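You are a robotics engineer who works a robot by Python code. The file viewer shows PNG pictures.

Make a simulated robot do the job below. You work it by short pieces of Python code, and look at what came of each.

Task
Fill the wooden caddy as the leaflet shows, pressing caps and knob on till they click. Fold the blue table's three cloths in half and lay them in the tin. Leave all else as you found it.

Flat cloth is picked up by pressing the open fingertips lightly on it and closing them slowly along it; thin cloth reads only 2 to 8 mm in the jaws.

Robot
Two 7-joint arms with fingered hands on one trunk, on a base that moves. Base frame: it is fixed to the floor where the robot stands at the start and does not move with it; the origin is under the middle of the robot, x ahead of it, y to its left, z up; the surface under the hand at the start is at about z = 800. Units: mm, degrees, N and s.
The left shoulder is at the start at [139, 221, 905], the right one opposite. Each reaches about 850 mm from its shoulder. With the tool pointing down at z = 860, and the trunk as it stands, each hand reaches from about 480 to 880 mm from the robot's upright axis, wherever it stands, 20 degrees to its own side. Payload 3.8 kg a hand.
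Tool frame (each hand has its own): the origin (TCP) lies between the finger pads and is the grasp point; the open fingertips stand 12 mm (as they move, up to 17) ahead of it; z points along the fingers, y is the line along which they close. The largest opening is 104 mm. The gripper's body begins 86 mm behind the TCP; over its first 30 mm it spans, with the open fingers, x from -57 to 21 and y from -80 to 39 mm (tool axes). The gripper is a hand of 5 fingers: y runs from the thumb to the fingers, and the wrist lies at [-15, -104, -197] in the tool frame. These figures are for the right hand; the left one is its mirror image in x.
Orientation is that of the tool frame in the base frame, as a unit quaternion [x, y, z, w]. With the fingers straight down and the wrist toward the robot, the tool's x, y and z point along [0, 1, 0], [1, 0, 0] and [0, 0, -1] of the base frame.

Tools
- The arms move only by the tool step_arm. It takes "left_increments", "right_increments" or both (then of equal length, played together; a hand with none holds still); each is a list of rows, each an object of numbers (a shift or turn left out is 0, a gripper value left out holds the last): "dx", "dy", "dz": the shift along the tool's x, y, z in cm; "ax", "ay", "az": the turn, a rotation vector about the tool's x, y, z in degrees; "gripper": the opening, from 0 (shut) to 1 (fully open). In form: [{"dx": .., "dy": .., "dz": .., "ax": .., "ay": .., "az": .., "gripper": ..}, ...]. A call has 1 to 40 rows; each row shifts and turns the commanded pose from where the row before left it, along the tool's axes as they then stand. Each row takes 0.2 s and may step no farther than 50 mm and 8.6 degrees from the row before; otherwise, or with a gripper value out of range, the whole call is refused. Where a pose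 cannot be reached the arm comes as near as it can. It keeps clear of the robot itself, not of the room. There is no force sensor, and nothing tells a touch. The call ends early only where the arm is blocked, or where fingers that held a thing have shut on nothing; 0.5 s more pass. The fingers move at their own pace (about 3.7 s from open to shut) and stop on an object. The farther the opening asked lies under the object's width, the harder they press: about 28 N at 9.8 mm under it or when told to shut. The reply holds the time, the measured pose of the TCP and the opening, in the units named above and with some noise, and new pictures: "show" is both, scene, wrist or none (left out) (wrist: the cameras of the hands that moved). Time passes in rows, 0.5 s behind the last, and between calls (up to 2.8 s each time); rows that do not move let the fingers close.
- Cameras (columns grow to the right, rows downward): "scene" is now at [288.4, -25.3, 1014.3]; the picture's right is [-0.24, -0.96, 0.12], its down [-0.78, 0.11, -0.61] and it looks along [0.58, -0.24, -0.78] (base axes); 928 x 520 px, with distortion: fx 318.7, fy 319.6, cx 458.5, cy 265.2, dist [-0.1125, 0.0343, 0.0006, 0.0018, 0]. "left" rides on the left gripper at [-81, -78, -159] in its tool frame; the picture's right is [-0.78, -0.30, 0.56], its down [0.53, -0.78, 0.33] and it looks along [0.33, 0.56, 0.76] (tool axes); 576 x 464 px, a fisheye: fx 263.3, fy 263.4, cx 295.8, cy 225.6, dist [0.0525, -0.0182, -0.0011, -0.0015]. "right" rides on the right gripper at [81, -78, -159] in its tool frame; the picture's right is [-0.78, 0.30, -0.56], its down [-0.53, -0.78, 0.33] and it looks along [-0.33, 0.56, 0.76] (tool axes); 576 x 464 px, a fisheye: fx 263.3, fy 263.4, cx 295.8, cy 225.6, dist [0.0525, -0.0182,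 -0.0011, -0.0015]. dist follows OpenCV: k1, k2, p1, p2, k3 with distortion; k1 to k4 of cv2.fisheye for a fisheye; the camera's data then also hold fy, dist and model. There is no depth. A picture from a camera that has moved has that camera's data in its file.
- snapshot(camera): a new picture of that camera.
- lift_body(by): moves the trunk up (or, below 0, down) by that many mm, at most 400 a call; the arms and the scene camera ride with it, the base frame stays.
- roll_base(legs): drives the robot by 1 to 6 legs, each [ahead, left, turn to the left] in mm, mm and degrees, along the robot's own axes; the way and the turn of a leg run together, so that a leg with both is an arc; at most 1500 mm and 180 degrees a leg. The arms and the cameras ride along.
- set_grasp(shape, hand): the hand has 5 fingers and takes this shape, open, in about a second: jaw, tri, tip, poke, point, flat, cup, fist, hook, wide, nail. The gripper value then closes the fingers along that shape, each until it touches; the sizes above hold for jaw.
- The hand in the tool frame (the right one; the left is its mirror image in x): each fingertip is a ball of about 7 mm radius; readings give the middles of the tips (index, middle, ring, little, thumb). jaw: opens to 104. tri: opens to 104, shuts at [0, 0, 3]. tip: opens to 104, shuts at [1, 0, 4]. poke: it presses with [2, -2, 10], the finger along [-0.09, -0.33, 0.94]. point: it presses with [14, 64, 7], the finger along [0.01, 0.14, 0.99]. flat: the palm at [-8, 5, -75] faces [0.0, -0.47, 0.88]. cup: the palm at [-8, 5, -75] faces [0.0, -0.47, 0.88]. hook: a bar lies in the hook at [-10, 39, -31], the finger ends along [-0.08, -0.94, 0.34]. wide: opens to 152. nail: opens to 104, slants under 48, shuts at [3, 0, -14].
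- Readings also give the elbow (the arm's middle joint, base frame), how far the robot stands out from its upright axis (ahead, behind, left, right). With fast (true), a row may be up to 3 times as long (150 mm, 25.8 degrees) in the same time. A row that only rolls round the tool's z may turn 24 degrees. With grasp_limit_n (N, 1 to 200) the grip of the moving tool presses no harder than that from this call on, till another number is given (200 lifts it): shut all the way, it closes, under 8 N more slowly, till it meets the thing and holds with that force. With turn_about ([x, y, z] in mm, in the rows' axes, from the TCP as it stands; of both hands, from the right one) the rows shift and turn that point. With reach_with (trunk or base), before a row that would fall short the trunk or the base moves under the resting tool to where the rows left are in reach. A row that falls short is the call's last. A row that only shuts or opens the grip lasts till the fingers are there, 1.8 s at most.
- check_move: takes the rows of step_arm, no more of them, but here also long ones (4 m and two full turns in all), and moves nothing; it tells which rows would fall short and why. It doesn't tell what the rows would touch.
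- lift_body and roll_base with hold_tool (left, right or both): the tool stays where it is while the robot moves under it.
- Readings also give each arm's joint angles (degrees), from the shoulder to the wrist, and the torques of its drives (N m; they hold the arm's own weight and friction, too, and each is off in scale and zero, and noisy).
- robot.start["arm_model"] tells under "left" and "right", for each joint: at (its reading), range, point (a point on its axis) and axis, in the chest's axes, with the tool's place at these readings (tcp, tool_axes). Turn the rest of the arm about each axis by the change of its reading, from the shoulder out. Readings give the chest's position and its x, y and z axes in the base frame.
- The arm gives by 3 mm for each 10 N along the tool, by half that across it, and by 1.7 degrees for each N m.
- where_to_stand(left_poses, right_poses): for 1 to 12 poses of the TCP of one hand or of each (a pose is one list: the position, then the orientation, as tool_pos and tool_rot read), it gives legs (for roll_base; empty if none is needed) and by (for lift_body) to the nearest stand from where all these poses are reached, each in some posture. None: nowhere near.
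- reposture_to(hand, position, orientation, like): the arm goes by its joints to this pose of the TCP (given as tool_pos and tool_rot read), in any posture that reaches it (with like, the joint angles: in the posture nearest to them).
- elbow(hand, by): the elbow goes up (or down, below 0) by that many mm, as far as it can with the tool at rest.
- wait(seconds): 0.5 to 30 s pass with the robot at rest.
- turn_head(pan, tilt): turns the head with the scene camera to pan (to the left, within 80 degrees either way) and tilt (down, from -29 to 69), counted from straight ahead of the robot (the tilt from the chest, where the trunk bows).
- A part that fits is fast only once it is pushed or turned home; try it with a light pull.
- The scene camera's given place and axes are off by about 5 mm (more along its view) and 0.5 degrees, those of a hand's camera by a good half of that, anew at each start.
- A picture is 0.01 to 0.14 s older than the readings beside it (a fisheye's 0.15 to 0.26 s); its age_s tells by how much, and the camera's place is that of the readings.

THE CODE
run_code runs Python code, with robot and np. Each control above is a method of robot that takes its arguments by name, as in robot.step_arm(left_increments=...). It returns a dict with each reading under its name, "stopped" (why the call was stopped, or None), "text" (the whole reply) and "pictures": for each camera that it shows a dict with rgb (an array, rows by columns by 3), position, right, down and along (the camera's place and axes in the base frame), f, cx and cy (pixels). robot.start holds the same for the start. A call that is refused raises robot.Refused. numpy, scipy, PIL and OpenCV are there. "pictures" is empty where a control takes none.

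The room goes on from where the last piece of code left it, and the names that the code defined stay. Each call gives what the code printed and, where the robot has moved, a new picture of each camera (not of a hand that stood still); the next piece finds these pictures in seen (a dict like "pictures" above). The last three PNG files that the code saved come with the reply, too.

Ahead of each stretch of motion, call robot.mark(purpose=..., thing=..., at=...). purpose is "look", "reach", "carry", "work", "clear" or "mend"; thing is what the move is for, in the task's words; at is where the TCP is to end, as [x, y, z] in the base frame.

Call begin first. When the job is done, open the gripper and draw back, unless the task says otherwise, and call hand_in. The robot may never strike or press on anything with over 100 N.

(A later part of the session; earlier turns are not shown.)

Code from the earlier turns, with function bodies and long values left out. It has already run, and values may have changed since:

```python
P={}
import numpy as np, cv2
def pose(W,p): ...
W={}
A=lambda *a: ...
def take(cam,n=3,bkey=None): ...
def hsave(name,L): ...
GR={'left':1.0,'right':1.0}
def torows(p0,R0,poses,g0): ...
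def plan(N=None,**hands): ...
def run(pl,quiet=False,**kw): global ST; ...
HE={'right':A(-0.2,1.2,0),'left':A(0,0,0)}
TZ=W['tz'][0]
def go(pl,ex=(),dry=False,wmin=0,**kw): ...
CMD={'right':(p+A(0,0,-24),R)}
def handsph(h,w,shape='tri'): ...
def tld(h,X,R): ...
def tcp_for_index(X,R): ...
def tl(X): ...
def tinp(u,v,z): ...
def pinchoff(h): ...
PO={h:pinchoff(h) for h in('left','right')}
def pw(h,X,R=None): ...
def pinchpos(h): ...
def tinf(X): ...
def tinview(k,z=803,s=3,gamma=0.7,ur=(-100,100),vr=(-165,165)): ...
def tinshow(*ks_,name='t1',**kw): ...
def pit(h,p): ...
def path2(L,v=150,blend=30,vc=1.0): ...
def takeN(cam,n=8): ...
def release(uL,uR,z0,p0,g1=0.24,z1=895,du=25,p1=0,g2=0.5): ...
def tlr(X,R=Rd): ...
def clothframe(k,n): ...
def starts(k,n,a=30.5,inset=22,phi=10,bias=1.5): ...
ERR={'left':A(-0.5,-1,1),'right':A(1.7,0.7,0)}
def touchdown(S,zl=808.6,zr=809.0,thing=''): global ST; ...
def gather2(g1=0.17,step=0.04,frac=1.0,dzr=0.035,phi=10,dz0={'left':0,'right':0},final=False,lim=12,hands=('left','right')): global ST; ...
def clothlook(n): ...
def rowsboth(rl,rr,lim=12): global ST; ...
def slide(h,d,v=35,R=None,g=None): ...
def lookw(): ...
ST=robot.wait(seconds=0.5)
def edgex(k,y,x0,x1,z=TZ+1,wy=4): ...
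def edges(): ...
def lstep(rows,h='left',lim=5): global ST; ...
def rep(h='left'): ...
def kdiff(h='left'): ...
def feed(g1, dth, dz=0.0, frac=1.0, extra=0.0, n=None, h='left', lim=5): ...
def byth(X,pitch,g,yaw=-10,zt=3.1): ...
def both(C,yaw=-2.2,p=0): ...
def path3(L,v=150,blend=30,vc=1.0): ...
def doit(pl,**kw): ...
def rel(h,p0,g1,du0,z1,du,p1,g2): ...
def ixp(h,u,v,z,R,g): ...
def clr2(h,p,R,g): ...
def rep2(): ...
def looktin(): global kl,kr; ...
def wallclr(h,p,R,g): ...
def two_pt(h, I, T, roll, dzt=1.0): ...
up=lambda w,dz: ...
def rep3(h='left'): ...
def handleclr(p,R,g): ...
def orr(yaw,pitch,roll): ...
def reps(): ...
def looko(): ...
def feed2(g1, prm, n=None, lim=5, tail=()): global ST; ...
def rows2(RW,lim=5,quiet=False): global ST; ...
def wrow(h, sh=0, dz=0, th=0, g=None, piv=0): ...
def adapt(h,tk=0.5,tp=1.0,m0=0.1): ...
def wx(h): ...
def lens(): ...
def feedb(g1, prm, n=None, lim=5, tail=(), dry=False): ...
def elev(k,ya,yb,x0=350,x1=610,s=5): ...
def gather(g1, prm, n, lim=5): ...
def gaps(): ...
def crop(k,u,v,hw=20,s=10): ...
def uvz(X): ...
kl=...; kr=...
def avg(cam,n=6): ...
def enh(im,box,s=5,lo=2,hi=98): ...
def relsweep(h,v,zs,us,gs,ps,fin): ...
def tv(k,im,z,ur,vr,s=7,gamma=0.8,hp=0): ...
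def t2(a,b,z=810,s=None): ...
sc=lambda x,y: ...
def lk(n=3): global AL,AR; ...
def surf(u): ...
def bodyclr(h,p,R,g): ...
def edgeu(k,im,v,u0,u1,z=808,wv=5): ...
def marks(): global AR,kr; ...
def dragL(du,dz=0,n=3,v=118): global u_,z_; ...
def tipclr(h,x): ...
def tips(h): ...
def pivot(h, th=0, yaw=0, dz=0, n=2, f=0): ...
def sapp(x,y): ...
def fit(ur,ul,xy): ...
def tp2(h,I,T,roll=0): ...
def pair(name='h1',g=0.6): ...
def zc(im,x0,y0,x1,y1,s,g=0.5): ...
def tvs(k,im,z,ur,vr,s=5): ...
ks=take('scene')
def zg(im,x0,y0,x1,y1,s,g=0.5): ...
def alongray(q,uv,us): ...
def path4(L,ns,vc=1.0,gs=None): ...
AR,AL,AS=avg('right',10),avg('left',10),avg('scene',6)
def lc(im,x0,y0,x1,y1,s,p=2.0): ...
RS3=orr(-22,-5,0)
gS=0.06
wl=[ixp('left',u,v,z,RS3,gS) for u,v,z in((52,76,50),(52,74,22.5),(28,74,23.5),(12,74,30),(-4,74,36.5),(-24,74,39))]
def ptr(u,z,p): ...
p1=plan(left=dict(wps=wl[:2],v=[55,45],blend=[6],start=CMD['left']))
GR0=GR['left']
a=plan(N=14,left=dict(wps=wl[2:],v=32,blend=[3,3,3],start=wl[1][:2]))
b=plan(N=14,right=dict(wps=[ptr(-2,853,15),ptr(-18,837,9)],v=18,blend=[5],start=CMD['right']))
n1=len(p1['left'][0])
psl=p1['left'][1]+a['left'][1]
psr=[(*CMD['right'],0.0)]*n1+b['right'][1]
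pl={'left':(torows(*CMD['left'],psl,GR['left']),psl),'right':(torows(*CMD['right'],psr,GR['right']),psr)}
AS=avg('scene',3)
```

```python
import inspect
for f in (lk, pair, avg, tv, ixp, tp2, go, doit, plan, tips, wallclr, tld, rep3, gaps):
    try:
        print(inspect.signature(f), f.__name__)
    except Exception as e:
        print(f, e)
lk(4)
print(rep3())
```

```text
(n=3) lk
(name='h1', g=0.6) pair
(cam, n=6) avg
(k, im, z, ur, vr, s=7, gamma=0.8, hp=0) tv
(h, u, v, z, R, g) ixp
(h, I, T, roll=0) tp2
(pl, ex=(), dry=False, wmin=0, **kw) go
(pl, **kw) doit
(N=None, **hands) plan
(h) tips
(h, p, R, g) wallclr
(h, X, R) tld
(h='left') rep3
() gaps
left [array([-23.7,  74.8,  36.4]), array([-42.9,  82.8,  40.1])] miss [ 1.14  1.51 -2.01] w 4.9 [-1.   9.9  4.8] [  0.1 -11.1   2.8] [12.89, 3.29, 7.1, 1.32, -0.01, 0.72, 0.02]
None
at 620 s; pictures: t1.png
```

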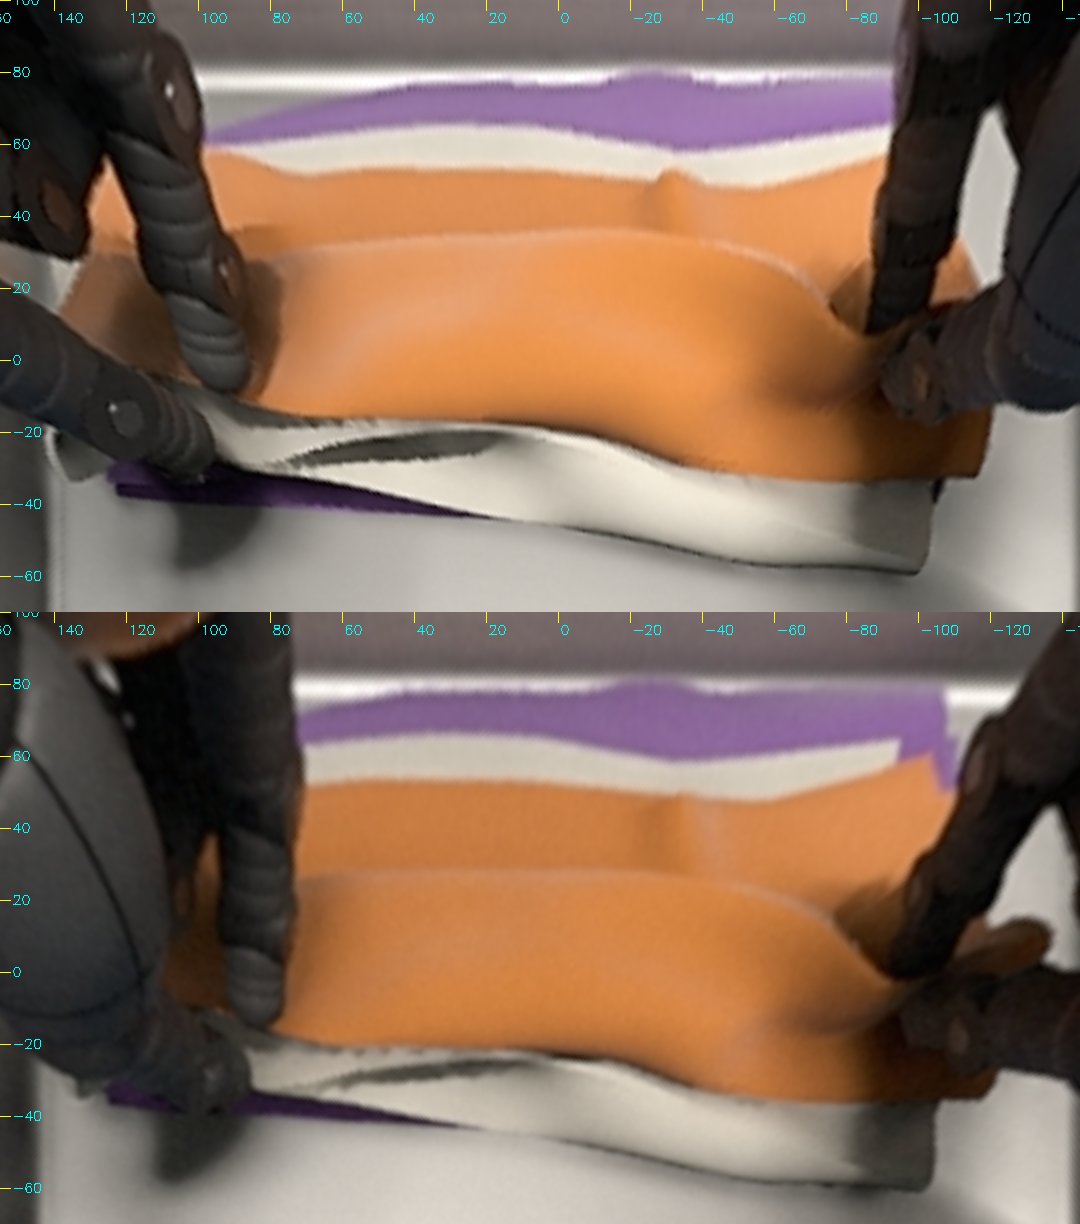

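```python
from PIL import Image
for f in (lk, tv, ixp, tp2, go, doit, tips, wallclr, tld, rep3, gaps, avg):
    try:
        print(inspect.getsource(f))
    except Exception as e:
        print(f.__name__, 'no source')
print(type(kr), type(AR), getattr(AR,'shape',None))
Image.fromarray(np.clip(AR,0,255).astype(np.uint8)).resize((1152,928),Image.LANCZOS).save('r1.png')
Image.fromarray(np.clip(AL,0,255).astype(np.uint8)).resize((1152,928),Image.LANCZOS).save('l1.png')
ks,AS=avg('scene',4)
print(type(ks), AS.shape)
Image.fromarray(np.clip(AS,0,255).astype(np.uint8)).resize((1392,780),Image.LANCZOS).save('s1.png')
```

```text
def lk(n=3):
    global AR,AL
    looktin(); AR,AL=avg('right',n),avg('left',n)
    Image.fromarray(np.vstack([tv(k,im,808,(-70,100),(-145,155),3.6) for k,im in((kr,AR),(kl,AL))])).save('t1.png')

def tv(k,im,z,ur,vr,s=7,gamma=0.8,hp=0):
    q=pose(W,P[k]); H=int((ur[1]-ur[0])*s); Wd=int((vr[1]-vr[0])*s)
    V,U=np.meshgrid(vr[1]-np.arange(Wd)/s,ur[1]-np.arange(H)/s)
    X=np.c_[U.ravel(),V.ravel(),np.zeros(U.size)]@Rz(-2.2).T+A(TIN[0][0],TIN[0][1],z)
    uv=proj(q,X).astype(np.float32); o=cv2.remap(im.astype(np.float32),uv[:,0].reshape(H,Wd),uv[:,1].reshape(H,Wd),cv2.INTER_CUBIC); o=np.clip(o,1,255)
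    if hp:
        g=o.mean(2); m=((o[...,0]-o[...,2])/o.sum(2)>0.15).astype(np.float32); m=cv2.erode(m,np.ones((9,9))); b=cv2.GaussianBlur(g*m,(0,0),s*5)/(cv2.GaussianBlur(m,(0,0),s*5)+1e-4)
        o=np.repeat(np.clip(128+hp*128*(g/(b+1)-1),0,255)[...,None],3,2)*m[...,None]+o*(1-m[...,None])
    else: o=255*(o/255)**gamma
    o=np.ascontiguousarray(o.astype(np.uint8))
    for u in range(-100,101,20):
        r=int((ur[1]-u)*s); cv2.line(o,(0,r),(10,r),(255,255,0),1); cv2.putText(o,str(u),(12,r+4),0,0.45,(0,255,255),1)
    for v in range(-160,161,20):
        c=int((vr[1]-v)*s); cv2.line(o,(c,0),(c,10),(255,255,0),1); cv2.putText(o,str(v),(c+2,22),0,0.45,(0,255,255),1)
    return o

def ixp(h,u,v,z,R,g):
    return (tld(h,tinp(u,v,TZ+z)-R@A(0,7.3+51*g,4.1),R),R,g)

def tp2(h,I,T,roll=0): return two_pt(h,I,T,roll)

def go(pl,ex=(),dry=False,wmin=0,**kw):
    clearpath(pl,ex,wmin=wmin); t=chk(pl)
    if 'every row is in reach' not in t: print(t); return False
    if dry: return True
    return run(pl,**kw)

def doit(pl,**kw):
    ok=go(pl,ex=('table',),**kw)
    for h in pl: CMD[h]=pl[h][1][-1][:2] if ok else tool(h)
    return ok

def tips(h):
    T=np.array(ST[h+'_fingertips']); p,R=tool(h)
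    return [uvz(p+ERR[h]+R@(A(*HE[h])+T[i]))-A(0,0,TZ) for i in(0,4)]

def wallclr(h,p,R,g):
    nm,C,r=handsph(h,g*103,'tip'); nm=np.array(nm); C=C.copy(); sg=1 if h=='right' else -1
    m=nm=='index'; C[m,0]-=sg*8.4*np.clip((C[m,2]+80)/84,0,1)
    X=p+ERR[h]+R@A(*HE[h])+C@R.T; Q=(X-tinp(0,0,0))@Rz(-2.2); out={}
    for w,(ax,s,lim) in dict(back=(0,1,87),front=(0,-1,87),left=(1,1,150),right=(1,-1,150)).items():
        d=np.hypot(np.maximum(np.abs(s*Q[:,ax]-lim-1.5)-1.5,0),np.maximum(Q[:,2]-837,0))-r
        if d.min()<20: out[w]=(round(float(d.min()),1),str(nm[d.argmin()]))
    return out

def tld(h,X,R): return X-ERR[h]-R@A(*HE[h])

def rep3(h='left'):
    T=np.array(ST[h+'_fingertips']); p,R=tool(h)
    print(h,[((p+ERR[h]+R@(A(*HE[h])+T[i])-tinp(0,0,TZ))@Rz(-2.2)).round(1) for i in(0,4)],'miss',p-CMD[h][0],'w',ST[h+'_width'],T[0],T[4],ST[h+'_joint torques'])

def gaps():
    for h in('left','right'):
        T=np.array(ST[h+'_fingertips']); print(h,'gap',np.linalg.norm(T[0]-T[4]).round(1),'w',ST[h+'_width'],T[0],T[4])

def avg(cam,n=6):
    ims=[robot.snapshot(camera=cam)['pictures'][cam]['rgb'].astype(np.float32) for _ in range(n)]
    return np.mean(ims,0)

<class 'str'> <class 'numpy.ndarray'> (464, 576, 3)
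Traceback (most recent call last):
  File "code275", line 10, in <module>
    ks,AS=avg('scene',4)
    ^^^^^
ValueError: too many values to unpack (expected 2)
at 620 s; pictures: r1.png, l1.png
```

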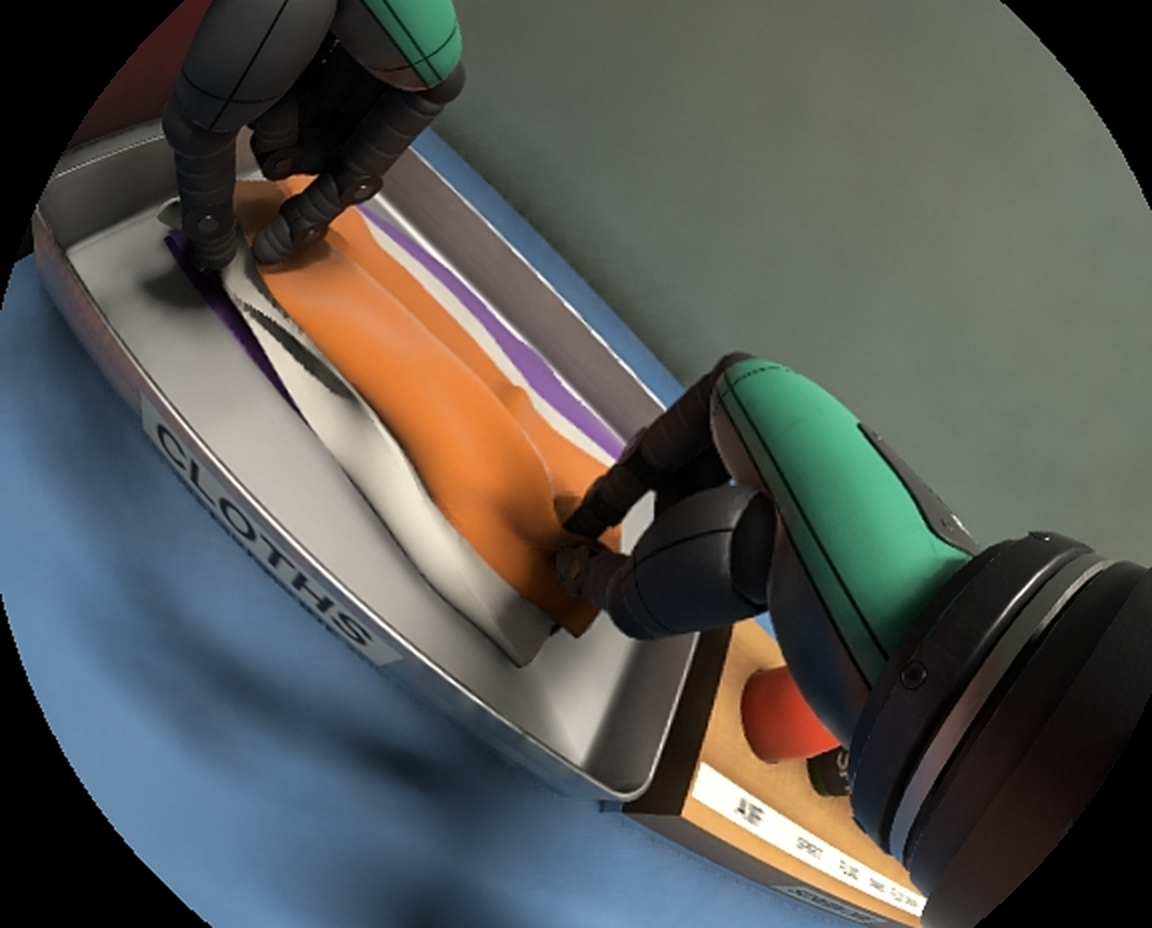

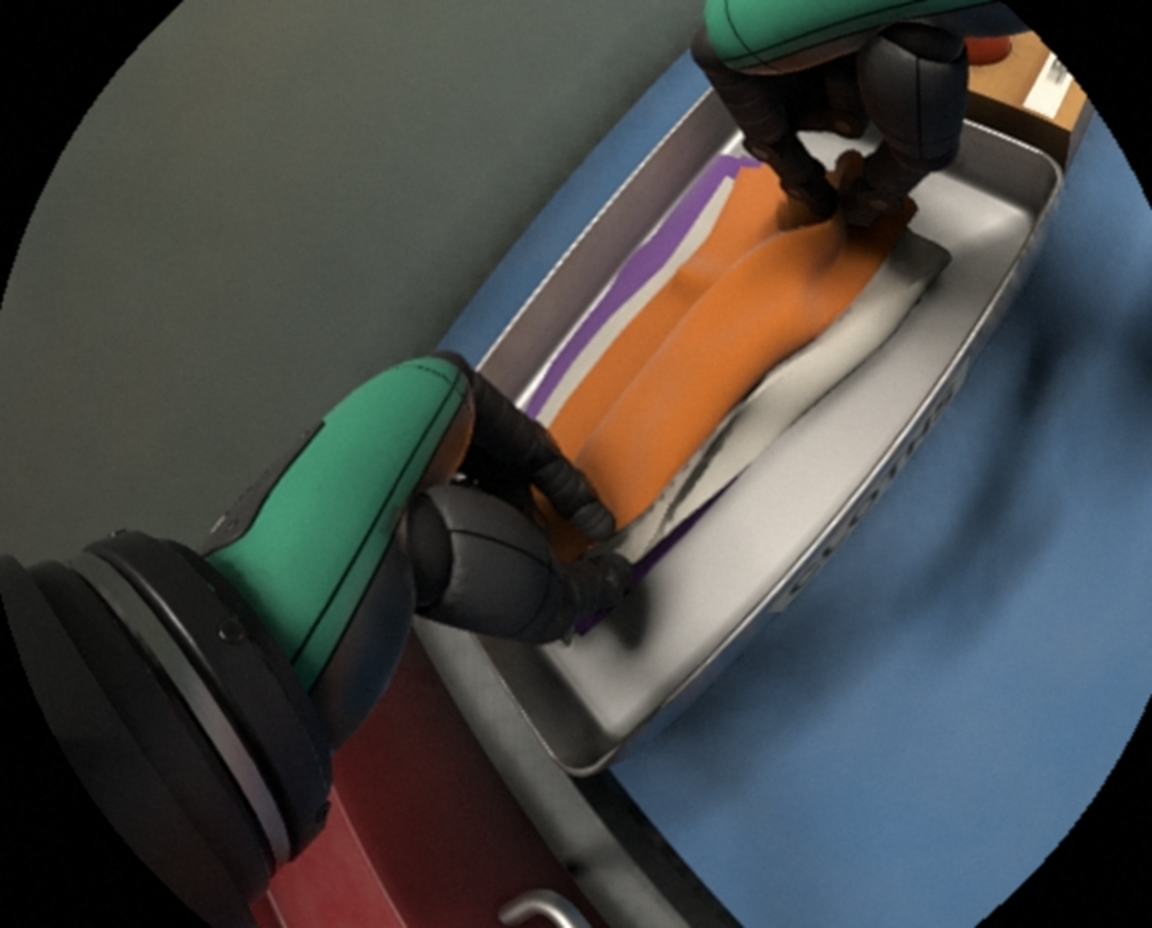

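```python
for k in (kr,kl):
    q=pose(W,P[k]); print(k,type(q), q.keys() if isinstance(q,dict) else len(q))
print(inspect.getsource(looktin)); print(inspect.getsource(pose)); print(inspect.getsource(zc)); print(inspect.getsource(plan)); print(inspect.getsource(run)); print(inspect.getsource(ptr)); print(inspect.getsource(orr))
AS=avg('scene',5)
print(ST['left_tool_pos'] if 'left_tool_pos' in ST else list(ST.keys()))
```

```text
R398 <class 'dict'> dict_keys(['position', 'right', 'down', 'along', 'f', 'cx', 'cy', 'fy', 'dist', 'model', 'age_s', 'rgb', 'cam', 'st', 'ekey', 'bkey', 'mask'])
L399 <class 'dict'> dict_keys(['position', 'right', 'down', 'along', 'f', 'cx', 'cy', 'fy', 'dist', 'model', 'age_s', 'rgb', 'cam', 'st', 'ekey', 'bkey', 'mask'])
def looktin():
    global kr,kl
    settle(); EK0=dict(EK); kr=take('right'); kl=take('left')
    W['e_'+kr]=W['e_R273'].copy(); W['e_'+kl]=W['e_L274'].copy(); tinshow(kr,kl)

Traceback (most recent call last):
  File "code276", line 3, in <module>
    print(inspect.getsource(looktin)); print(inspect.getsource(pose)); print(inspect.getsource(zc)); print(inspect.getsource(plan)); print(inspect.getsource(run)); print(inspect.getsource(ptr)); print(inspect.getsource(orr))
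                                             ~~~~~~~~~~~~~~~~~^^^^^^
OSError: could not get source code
at 620 s; pictures: none, as the robot has not moved
```

```python
AS=avg('scene',5)
print(list(ST.keys()))
for k in (kr,kl):
    q=pose(W,P[k]); print(k,uvz(q['position']))
ksn=robot.snapshot(camera='scene')['pictures']['scene']; print(uvz(np.array(ksn['position'])))
Image.fromarray(np.clip(AS,0,255).astype(np.uint8)[130:300,250:500]).resize((1250,850),Image.LANCZOS).save('s1.png')
```

```text
['stopped', 'text', 'clock', 'left_tool_pos', 'left_tool_rot', 'left_width', 'left_shape', 'left_fingertips', 'left_joint angles', 'left_joint torques', 'left_elbow', 'right_tool_pos', 'right_tool_rot', 'right_width', 'right_shape', 'right_fingertips', 'right_joint angles', 'right_joint torques', 'right_elbow', "left joints allow a turn about the tool's z of", "right joints allow a turn about the tool's z of", 'trunk travel left (down, up)', 'robot x, y, heading', 'stands out', 'chest position', 'chest axes', 'head pan, tilt', 'pictures']
R398 [-139.8  -22.1  982.7]
L399 [-122.1   27.5 1008.3]
[-511.2 -148.1 1238.6]
at 620 s; pictures: s1.png
```

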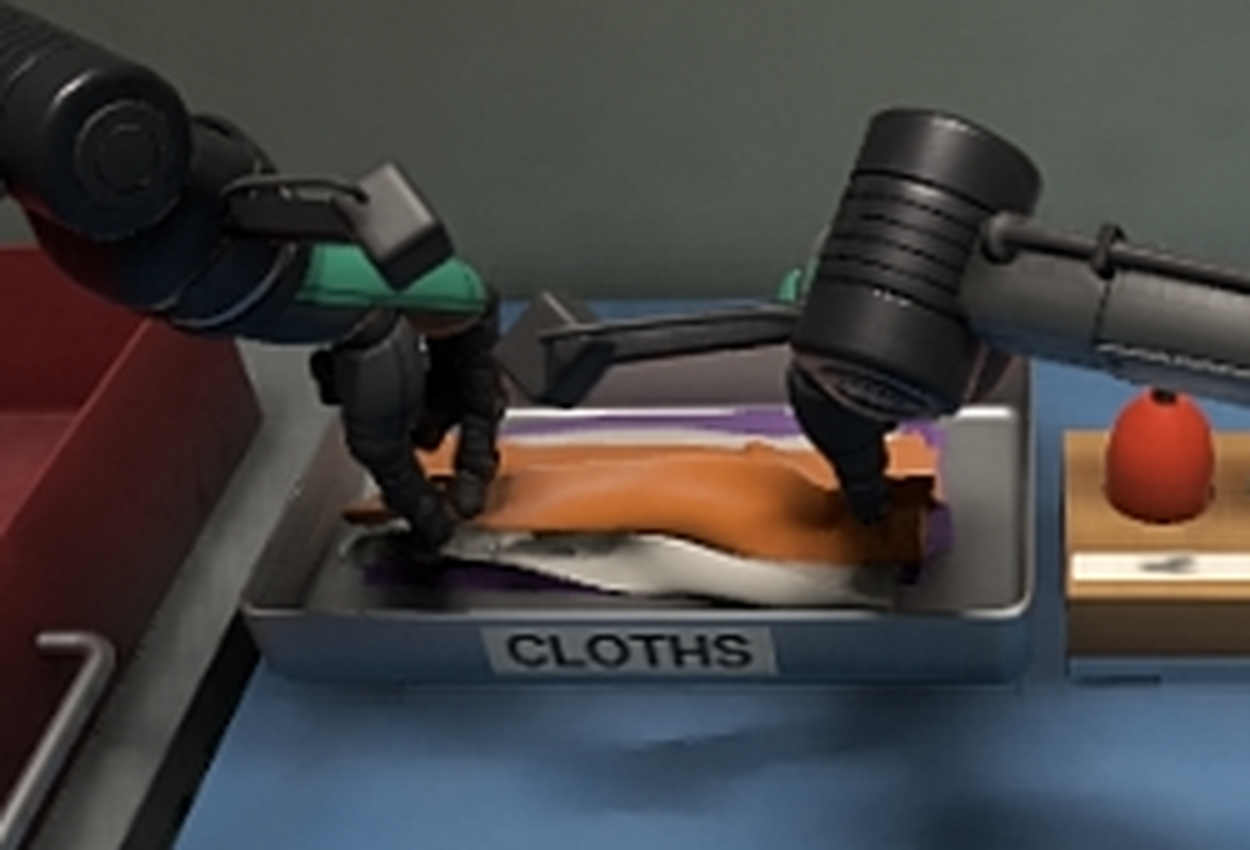

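```python
ks=take('scene'); print(ks)
try:
    o=tv(ks,AS,808,(-70,100),(-145,155),3.6)
except Exception as e:
    print('err',e); print([k for k in W if k.startswith('e_')][-8:]); 
else:
    Image.fromarray(np.vstack([o,tv(kr,AR,808,(-70,100),(-145,155),3.6,hp=8)])).save('t2.png')
    print(uvz(pose(W,P[ks])['position']))
```

```text
S400
[-518.7 -151.7 1240.5]
at 620 s; pictures: t2.png
```

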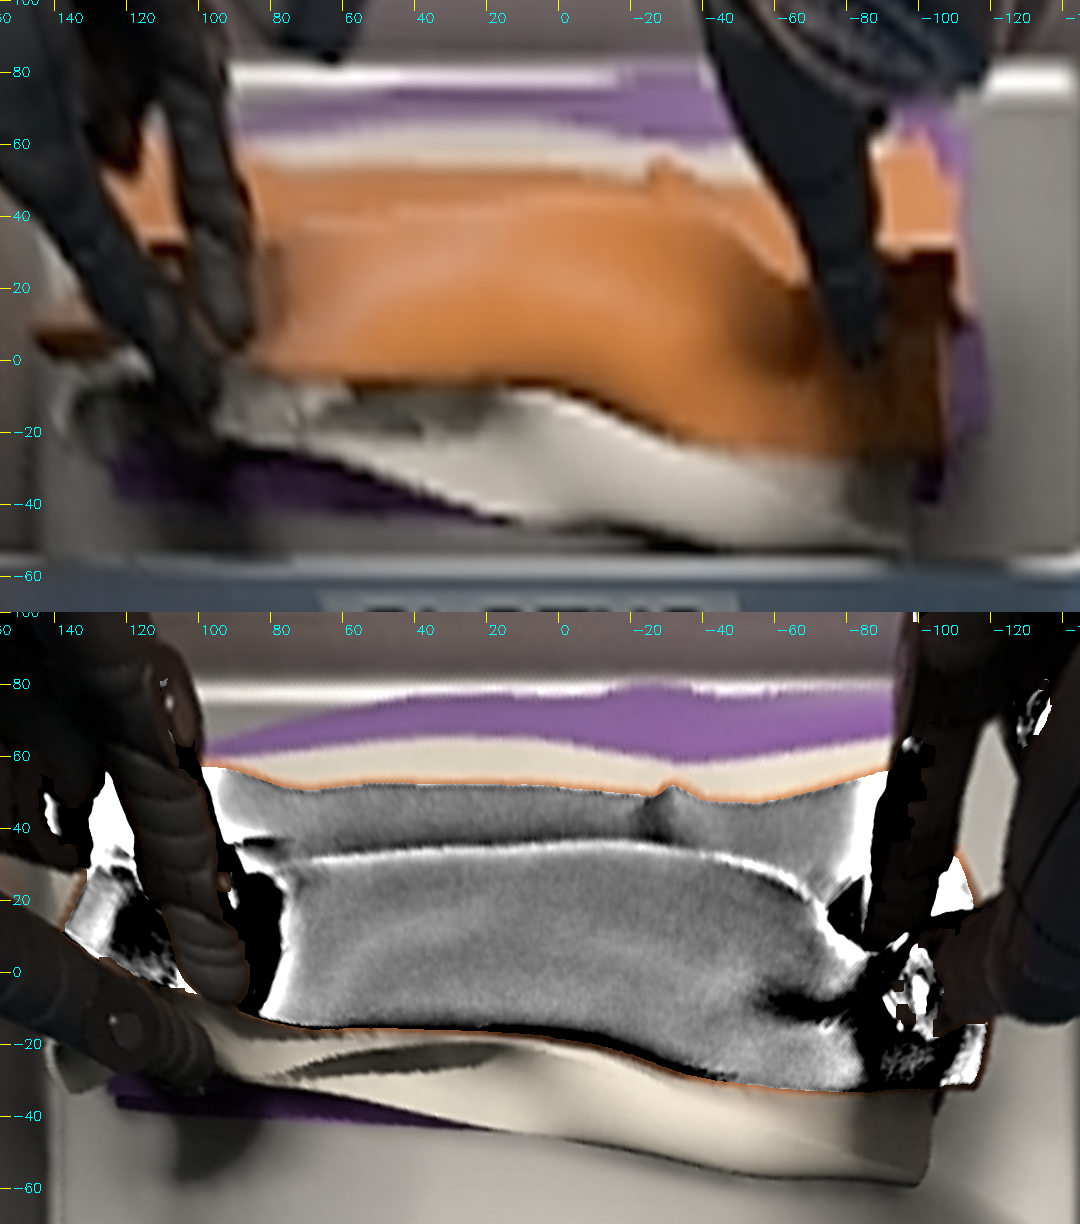

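```python
print(GR, uvz(pinchpos('right')))
for yaw,pitch,roll in((-22,-5,0),(-35,-8,0),(-35,-12,0),(-30,-10,8),(-30,-10,-8)):
    R=orr(yaw,pitch,roll); print('==',yaw,pitch,roll)
    for (u,v,z) in((6,52,30),(-42,52,30)):
        p,_,g=ixp('left',u,v,z,R,0.06); X=p+ERR['left']+R@A(*HE['left'])
        print('  cam',uvz(X+R@A(-81,-78,-159)),'thumb',uvz(X+R@A(0,-11.1,2.8))-A(0,0,TZ),wallclr('left',p,R,g))
for u,z,pt in((-18,837,9),(-30,834,6),(-40,826,3),(-40,826,0),(-42,824,-3)):
    p,R,g=ptr(u,z,pt); X=p+ERR['right']+R@A(*HE['right']); print(u,z,pt,uvz(X+R@A(81,-78,-159)),wallclr('right',p,R,0.0),wallclr('right',p,R,0.2))
```

```text
(pl, ex=(), lim=25, wmin=0)
{'left': 0.06, 'right': 0.0} [-17.8 -84.3 836. ]
== -22 -5 0
  cam [-90.9   0.8 999.4] thumb [-14.    59.2   33.14] {}
  cam [-138.9    0.8  999.4] thumb [-62.    59.2   33.14] {'front': (10.9, 'thumb')}
== -35 -8 0
  cam [ -92.3   19.  1003.1] thumb [-11.7   63.4   34.24] {}
  cam [-140.3   19.  1003.1] thumb [-59.7   63.4   34.24] {'front': (14.9, 'thumb')}
== -35 -12 0
  cam [ -82.    12.4 1007.2] thumb [-11.4   63.2   35.74] {}
  cam [-130.    12.4 1007.2] thumb [-59.4   63.2   35.74] {'front': (16.8, 'thumb')}
== -30 -10 8
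  cam [-95.9 -10.6 992.6] thumb [-12.6   61.6   35.04] {}
  cam [-143.9  -10.6  992.6] thumb [-60.6   61.6   35.04] {'front': (13.9, 'thumb')}
== -30 -10 -8
  cam [ -71.3   27.7 1014.8] thumb [-12.4   61.9   35.04] {}
  cam [-119.3   27.7 1014.8] thumb [-60.4   61.9   35.04] {'front': (15.5, 'thumb')}
-18 837 9 [-135.4  -22.1  982.2] {} {}
-30 834 6 [-139.7  -22.1  985.2] {} {'front': (18.7, 'thumb')}
-40 826 3 [-141.6  -22.1  982.7] {'front': (14.7, 'thumb')} {'front': (7.7, 'thumb')}
-40 826 0 [-133.3  -22.1  987.8] {'front': (16.6, 'thumb')} {'front': (9.5, 'thumb')}
-42 824 -3 [-126.7  -22.1  990.5] {'front': (15.4, 'thumb')} {'front': (8.5, 'thumb')}
at 620 s; pictures: none, as the robot has not moved
```

```python
RS4=orr(-35,-9,-5)
wps=[ixp('left',-19,73,54,orr(-24,-6,-1),0.06),ixp('left',0,58,56,orr(-33,-8,-4),0.06),ixp('left',6,52,49,RS4,0.06)]
pl=plan(left=dict(wps=wps,start=CMD['left'],v=40))
print(len(pl['left'][0]))
if go(pl,ex=('table',),dry=True):
    robot.mark(purpose='mend',thing='orange cloth',at=[float(x) for x in wps[-1][0]])
    doit(pl); rep3(); lk(4)
```

```text
9
  left 9 rows; near: {'tin': (16.5, 'thumb', 0)}
  hand-hand (25, 0)
  left 9 rows; near: {'tin': (16.5, 'thumb', 0)}
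  hand-hand (25, 0)
  left miss [ 0.54  0.73 -1.84] [ 0.15 -0.15 -0.01]
  left [701.1 560.5 852.9] w 4.9 q [87.9, 33.5, -72.5, 55.0, 86.3, -65.7, -13.5] elb [344.0, 723.0, 1058.0]
  t 622.1 stopped None chest [36.5, 376.3, 1114.1]
left [array([ 5.5, 52.2, 46.6]), array([-11. ,  64.3,  51.8])] miss [ 0.54  0.73 -1.84] w 4.9 [-1.   9.9  4.8] [  0.1 -11.1   2.8] [14.59, 2.35, 5.42, 1.66, 0.19, 0.81, 0.07]
at 624 s; pictures: scene, left, t1.png
```

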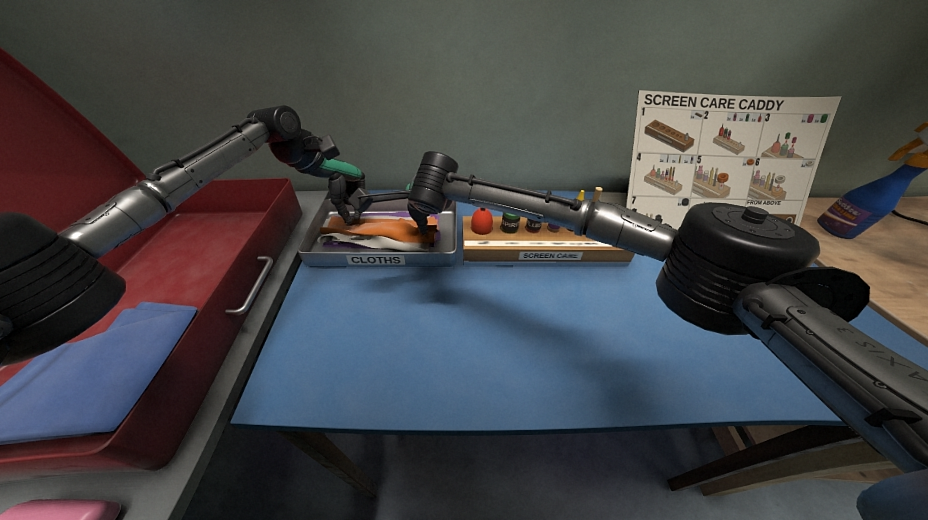

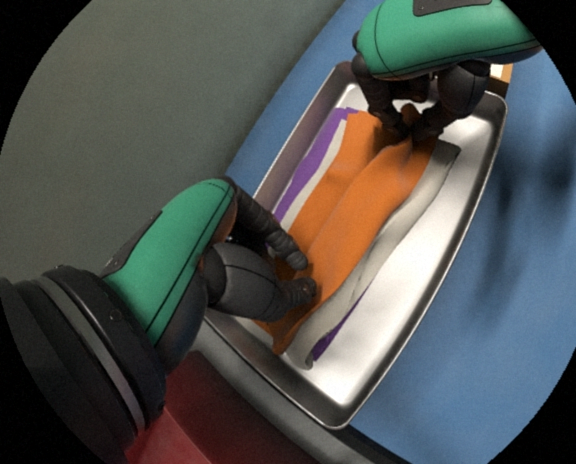

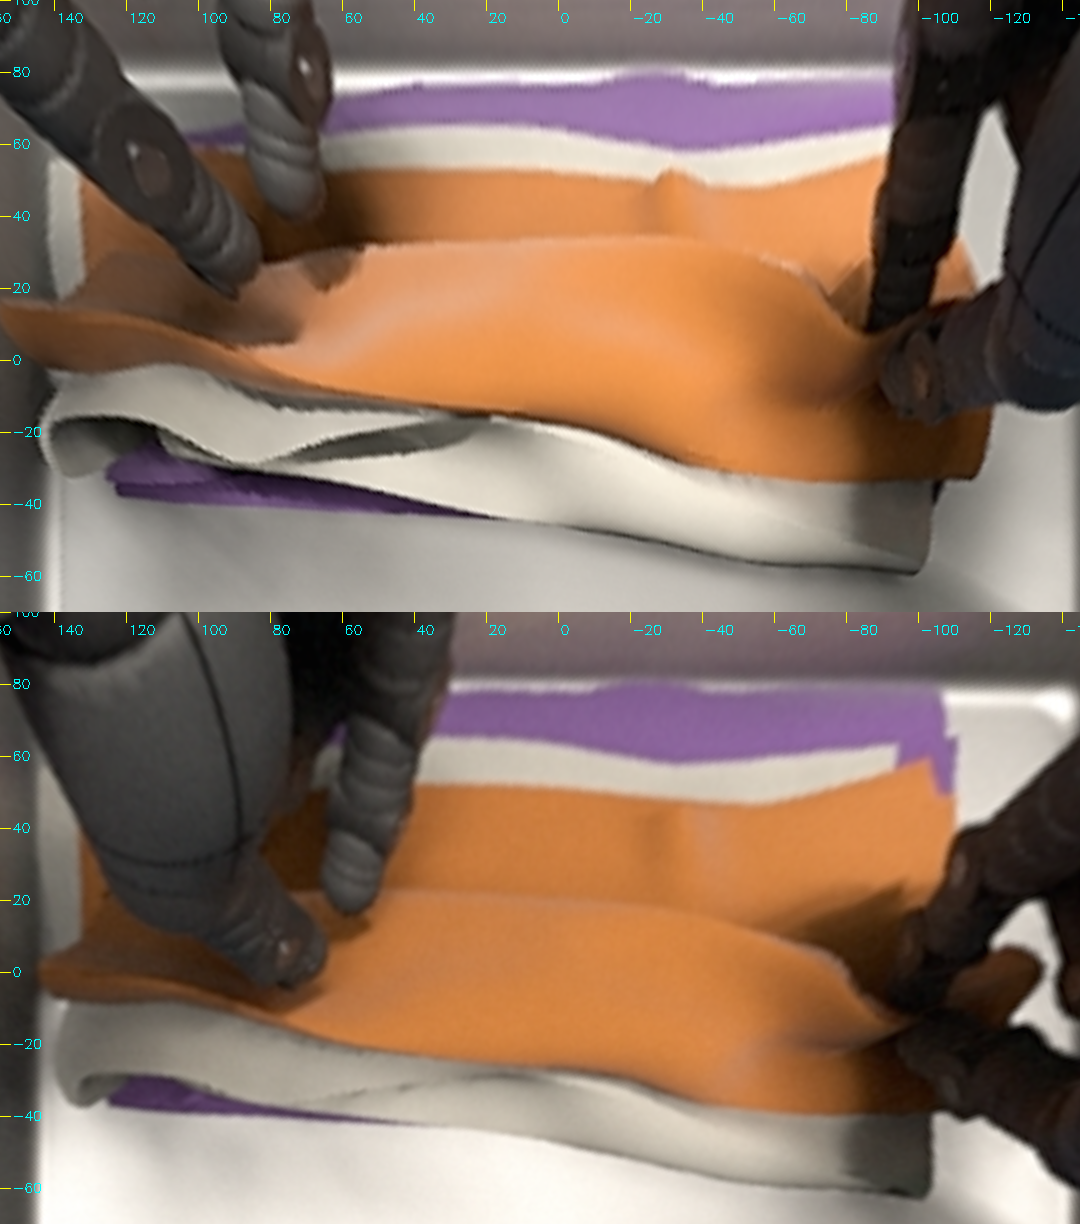

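```python
def seq(hl,hr=None):
    ps={'left':hl}
    if hr: ps['right']=hr
    return {h:(torows(*CMD[h],ps[h],GR[h]),ps[h]) for h in ps}
Lz=[(7,45),(8,38),(8,32.5),(6,30.5),(1,31),(-5,32.5),(-11,34),(-17,35.2),(-22,36)]
hl=[ixp('left',u,52,z,RS4,0.06) for u,z in Lz]
Rr=[(-18,837,9)]*3+[(-19,837,8.7),(-21,836.8,8),(-23.5,836.3,7.2),(-26,835.6,6.4),(-28.5,834.8,5.6),(-30,834,5)]
print(uvz(CMD['right'][0]+ERR['right']+CMD['right'][1]@(A(*HE['right'])+PO['right'])))
hr=[ptr(*r) for r in Rr]
pl=seq(hl,hr)
if go(pl,ex=('table',),dry=True):
    robot.mark(purpose='mend',thing='orange cloth',at=[float(x) for x in hl[-1][0]])
    doit(pl); rep3(); gaps(); lk(4)
```

```text
[-18. -84. 837.]
  left 9 rows; near: {'tin': (16.0, 'thumb', 6)}
  right 9 rows; near: {'tin': (15.5, 'thumb', 8)}
  hand-hand (37, 8)
  left 9 rows; near: {'tin': (16.0, 'thumb', 6)}
  right 9 rows; near: {'tin': (15.5, 'thumb', 8)}
  hand-hand (37, 8)
  left miss [ 0.52  1.45 -2.14] [ 0.11 -0.31  0.09]
  right miss [ 0.22 -0.89 -0.96] [-0.23  0.41  0.22]
  left [673.1 562.3 839.6] w 4.9 q [84.6, 40.0, -72.3, 66.8, 84.2, -64.1, -7.9] elb [325.2, 752.9, 1047.9]
  right [662.4 413.4 836.5] w 2.4 q [89.3, 11.0, -87.6, 72.0, 44.1, -62.1, 58.2] elb [351.9, 116.1, 1050.2]
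  t 625.9 stopped None chest [36.4, 376.3, 1114.1]
left [array([-22.5,  52.9,  33.3]), array([-39.1,  65. ,  38.4])] miss [ 0.52  1.45 -2.14] w 4.9 [-1.   9.9  4.8] [  0.1 -11.1   2.8] [13.92, 1.64, 6.29, 1.19, 0.33, 0.64, -0.01]
left gap 21.1 w 4.9 [-1.   9.9  4.8] [  0.1 -11.1   2.8]
right gap 14.8 w 2.4 [2.7 7.2 3.5] [-1.1 -7.   2.1]
at 626 s; pictures: scene, right, left, t1.png
```

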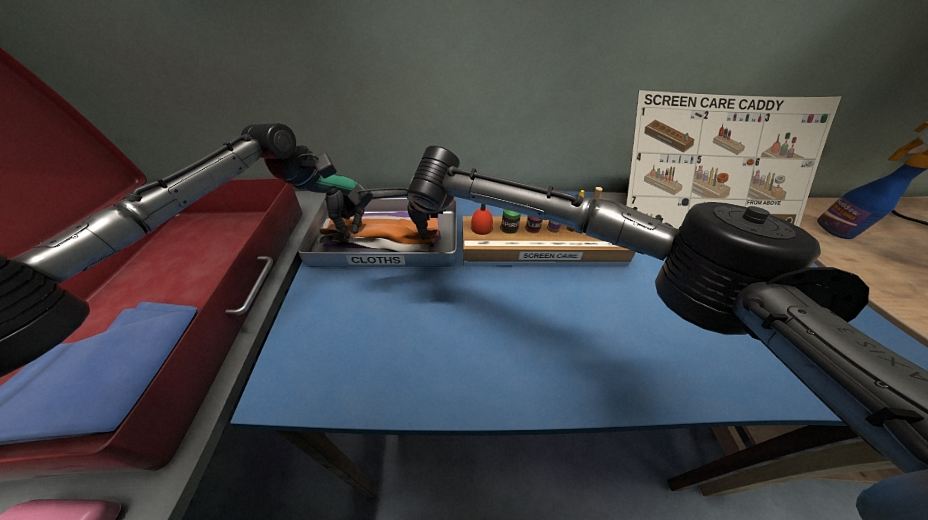

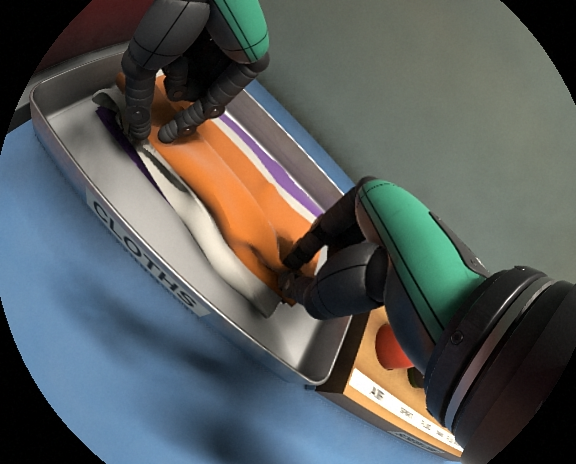

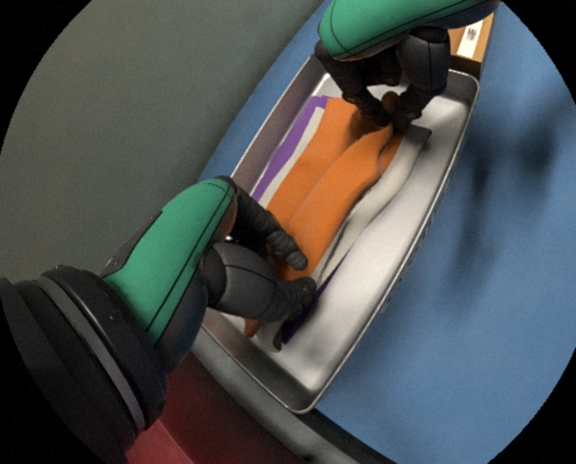

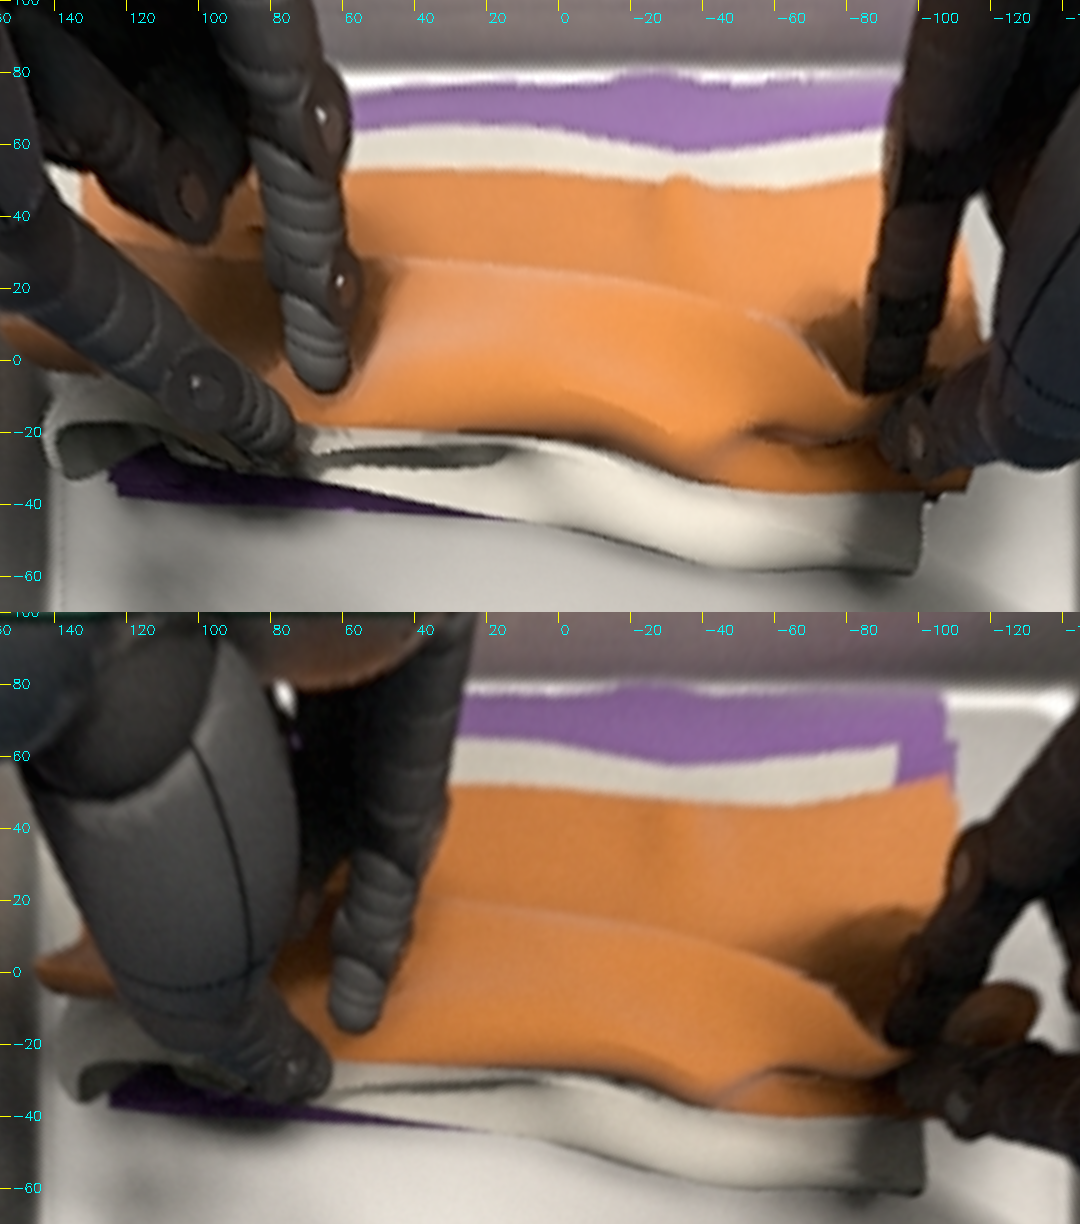

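```python
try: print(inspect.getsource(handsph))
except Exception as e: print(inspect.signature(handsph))
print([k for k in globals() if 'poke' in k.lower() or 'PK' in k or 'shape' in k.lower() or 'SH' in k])
print(ST['left_fingertips'], ST['left_shape'])
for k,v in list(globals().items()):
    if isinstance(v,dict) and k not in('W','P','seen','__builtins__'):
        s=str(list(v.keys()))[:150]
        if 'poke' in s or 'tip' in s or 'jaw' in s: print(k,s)
AS=avg('scene',5)
Image.fromarray(np.vstack([zc(AR,70,60,230,200,6,0.7),zc(AL,220,220,380,360,6,0.7)])).save('z1.png')
Image.fromarray(zc(AS,290,180,470,280,7,0.6)).save('s1.png')
```

```text
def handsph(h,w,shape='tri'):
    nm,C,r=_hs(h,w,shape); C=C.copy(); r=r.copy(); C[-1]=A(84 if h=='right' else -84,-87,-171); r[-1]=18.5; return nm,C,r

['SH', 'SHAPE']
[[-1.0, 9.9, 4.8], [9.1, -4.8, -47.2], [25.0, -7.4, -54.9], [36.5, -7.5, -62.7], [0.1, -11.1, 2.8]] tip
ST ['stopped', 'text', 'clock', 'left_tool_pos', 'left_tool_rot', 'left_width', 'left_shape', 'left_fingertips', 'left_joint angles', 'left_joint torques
at 626 s; pictures: z1.png, s1.png
```

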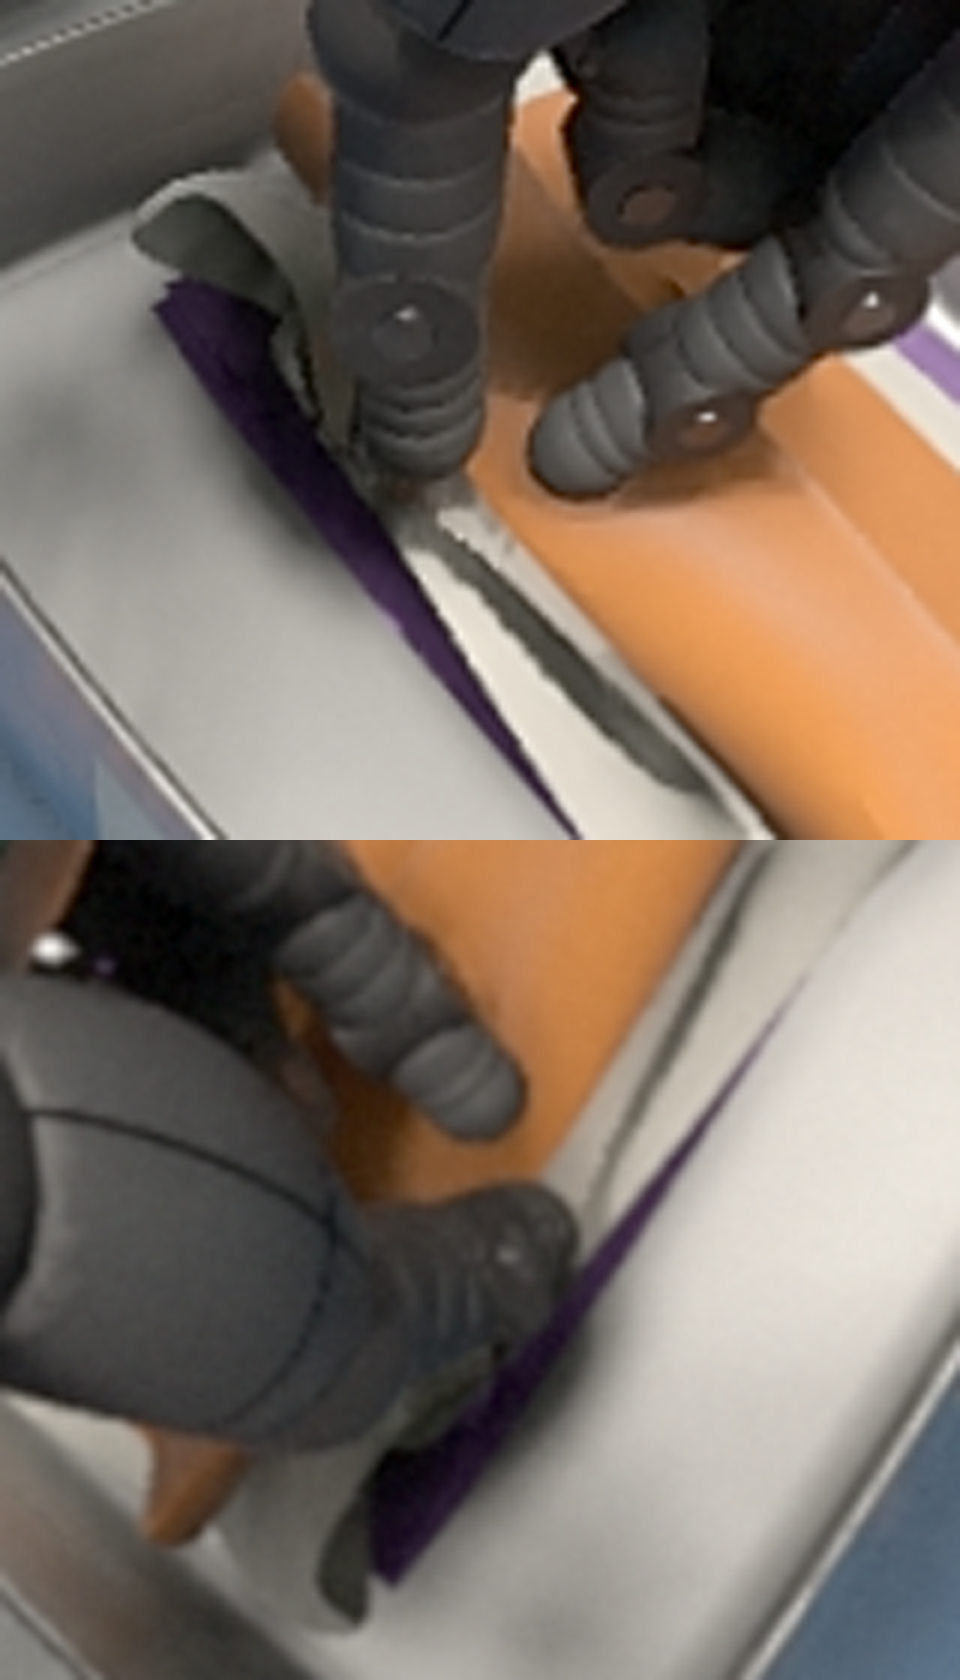

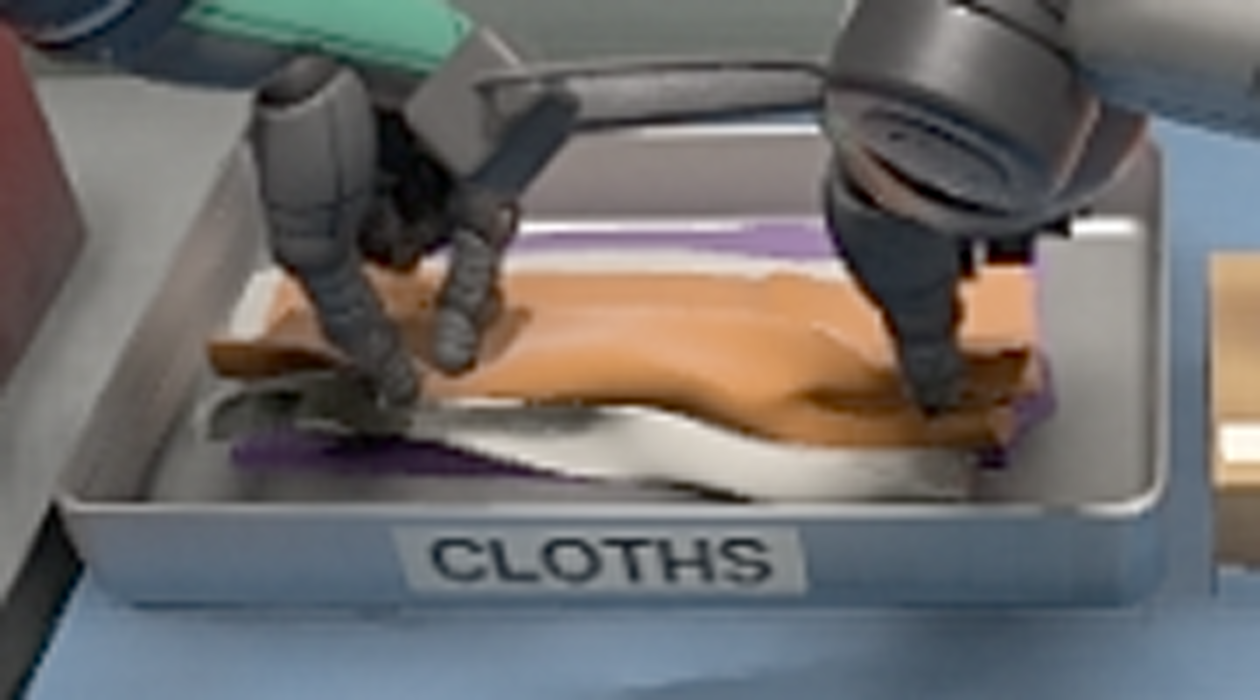

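```python
RS5=orr(-31,-14,-5); g5=0.28
wps=[ixp('left',-14,54,50,RS4,0.14),ixp('left',18,57,48,RS5,g5),ixp('left',29,58,38,RS5,g5),ixp('left',28,58,25,RS5,g5)]
pl=plan(left=dict(wps=wps,start=CMD['left'],v=40))
print(len(pl['left'][0]))
for p,R,g in pl['left'][1]:
    X=p+ERR['left']+R@A(*HE['left']); print(uvz(X+R@A(0,7.3+51*g,4.1))-A(0,0,TZ),uvz(X+R@A(0,-8-51*g,2.8))-A(0,0,TZ),round(g,2),wallclr('left',p,R,g))
print(go(pl,ex=('table',),dry=True))
```

```text
11
[-21.2   52.2   37.34] [-39.4   64.1   42.14] 0.07 {}
[-18.9   52.8   41.44] [-39.1   65.9   46.54] 0.09 {}
[-13.8   53.8   47.14] [-37.1   69.    52.84] 0.13 {}
[-4.8  54.7  49.24] [-32.5   72.    56.54] 0.18 {}
[ 4.8  55.6  48.94] [-27.    74.4   58.04] 0.22 {}
[14.5  56.4  47.14] [-21.6   76.6   58.54] 0.27 {}
[22.1  57.4  44.14] [-14.9   77.8   55.94] 0.28 {}
[27.2  57.8  38.34] [-9.8  78.3  50.14] 0.28 {}
[28.5  58.   31.14] [-8.5  78.5  43.04] 0.28 {}
[28.1  58.   26.54] [-8.8  78.5  38.44] 0.28 {}
[28.   58.   25.04] [-9.   78.5  36.84] 0.28 {}
  left 11 rows; near: {'tin': (12.2, 'middle', 10)}
  hand-hand (39, 0)
True
at 626 s; pictures: scene
```

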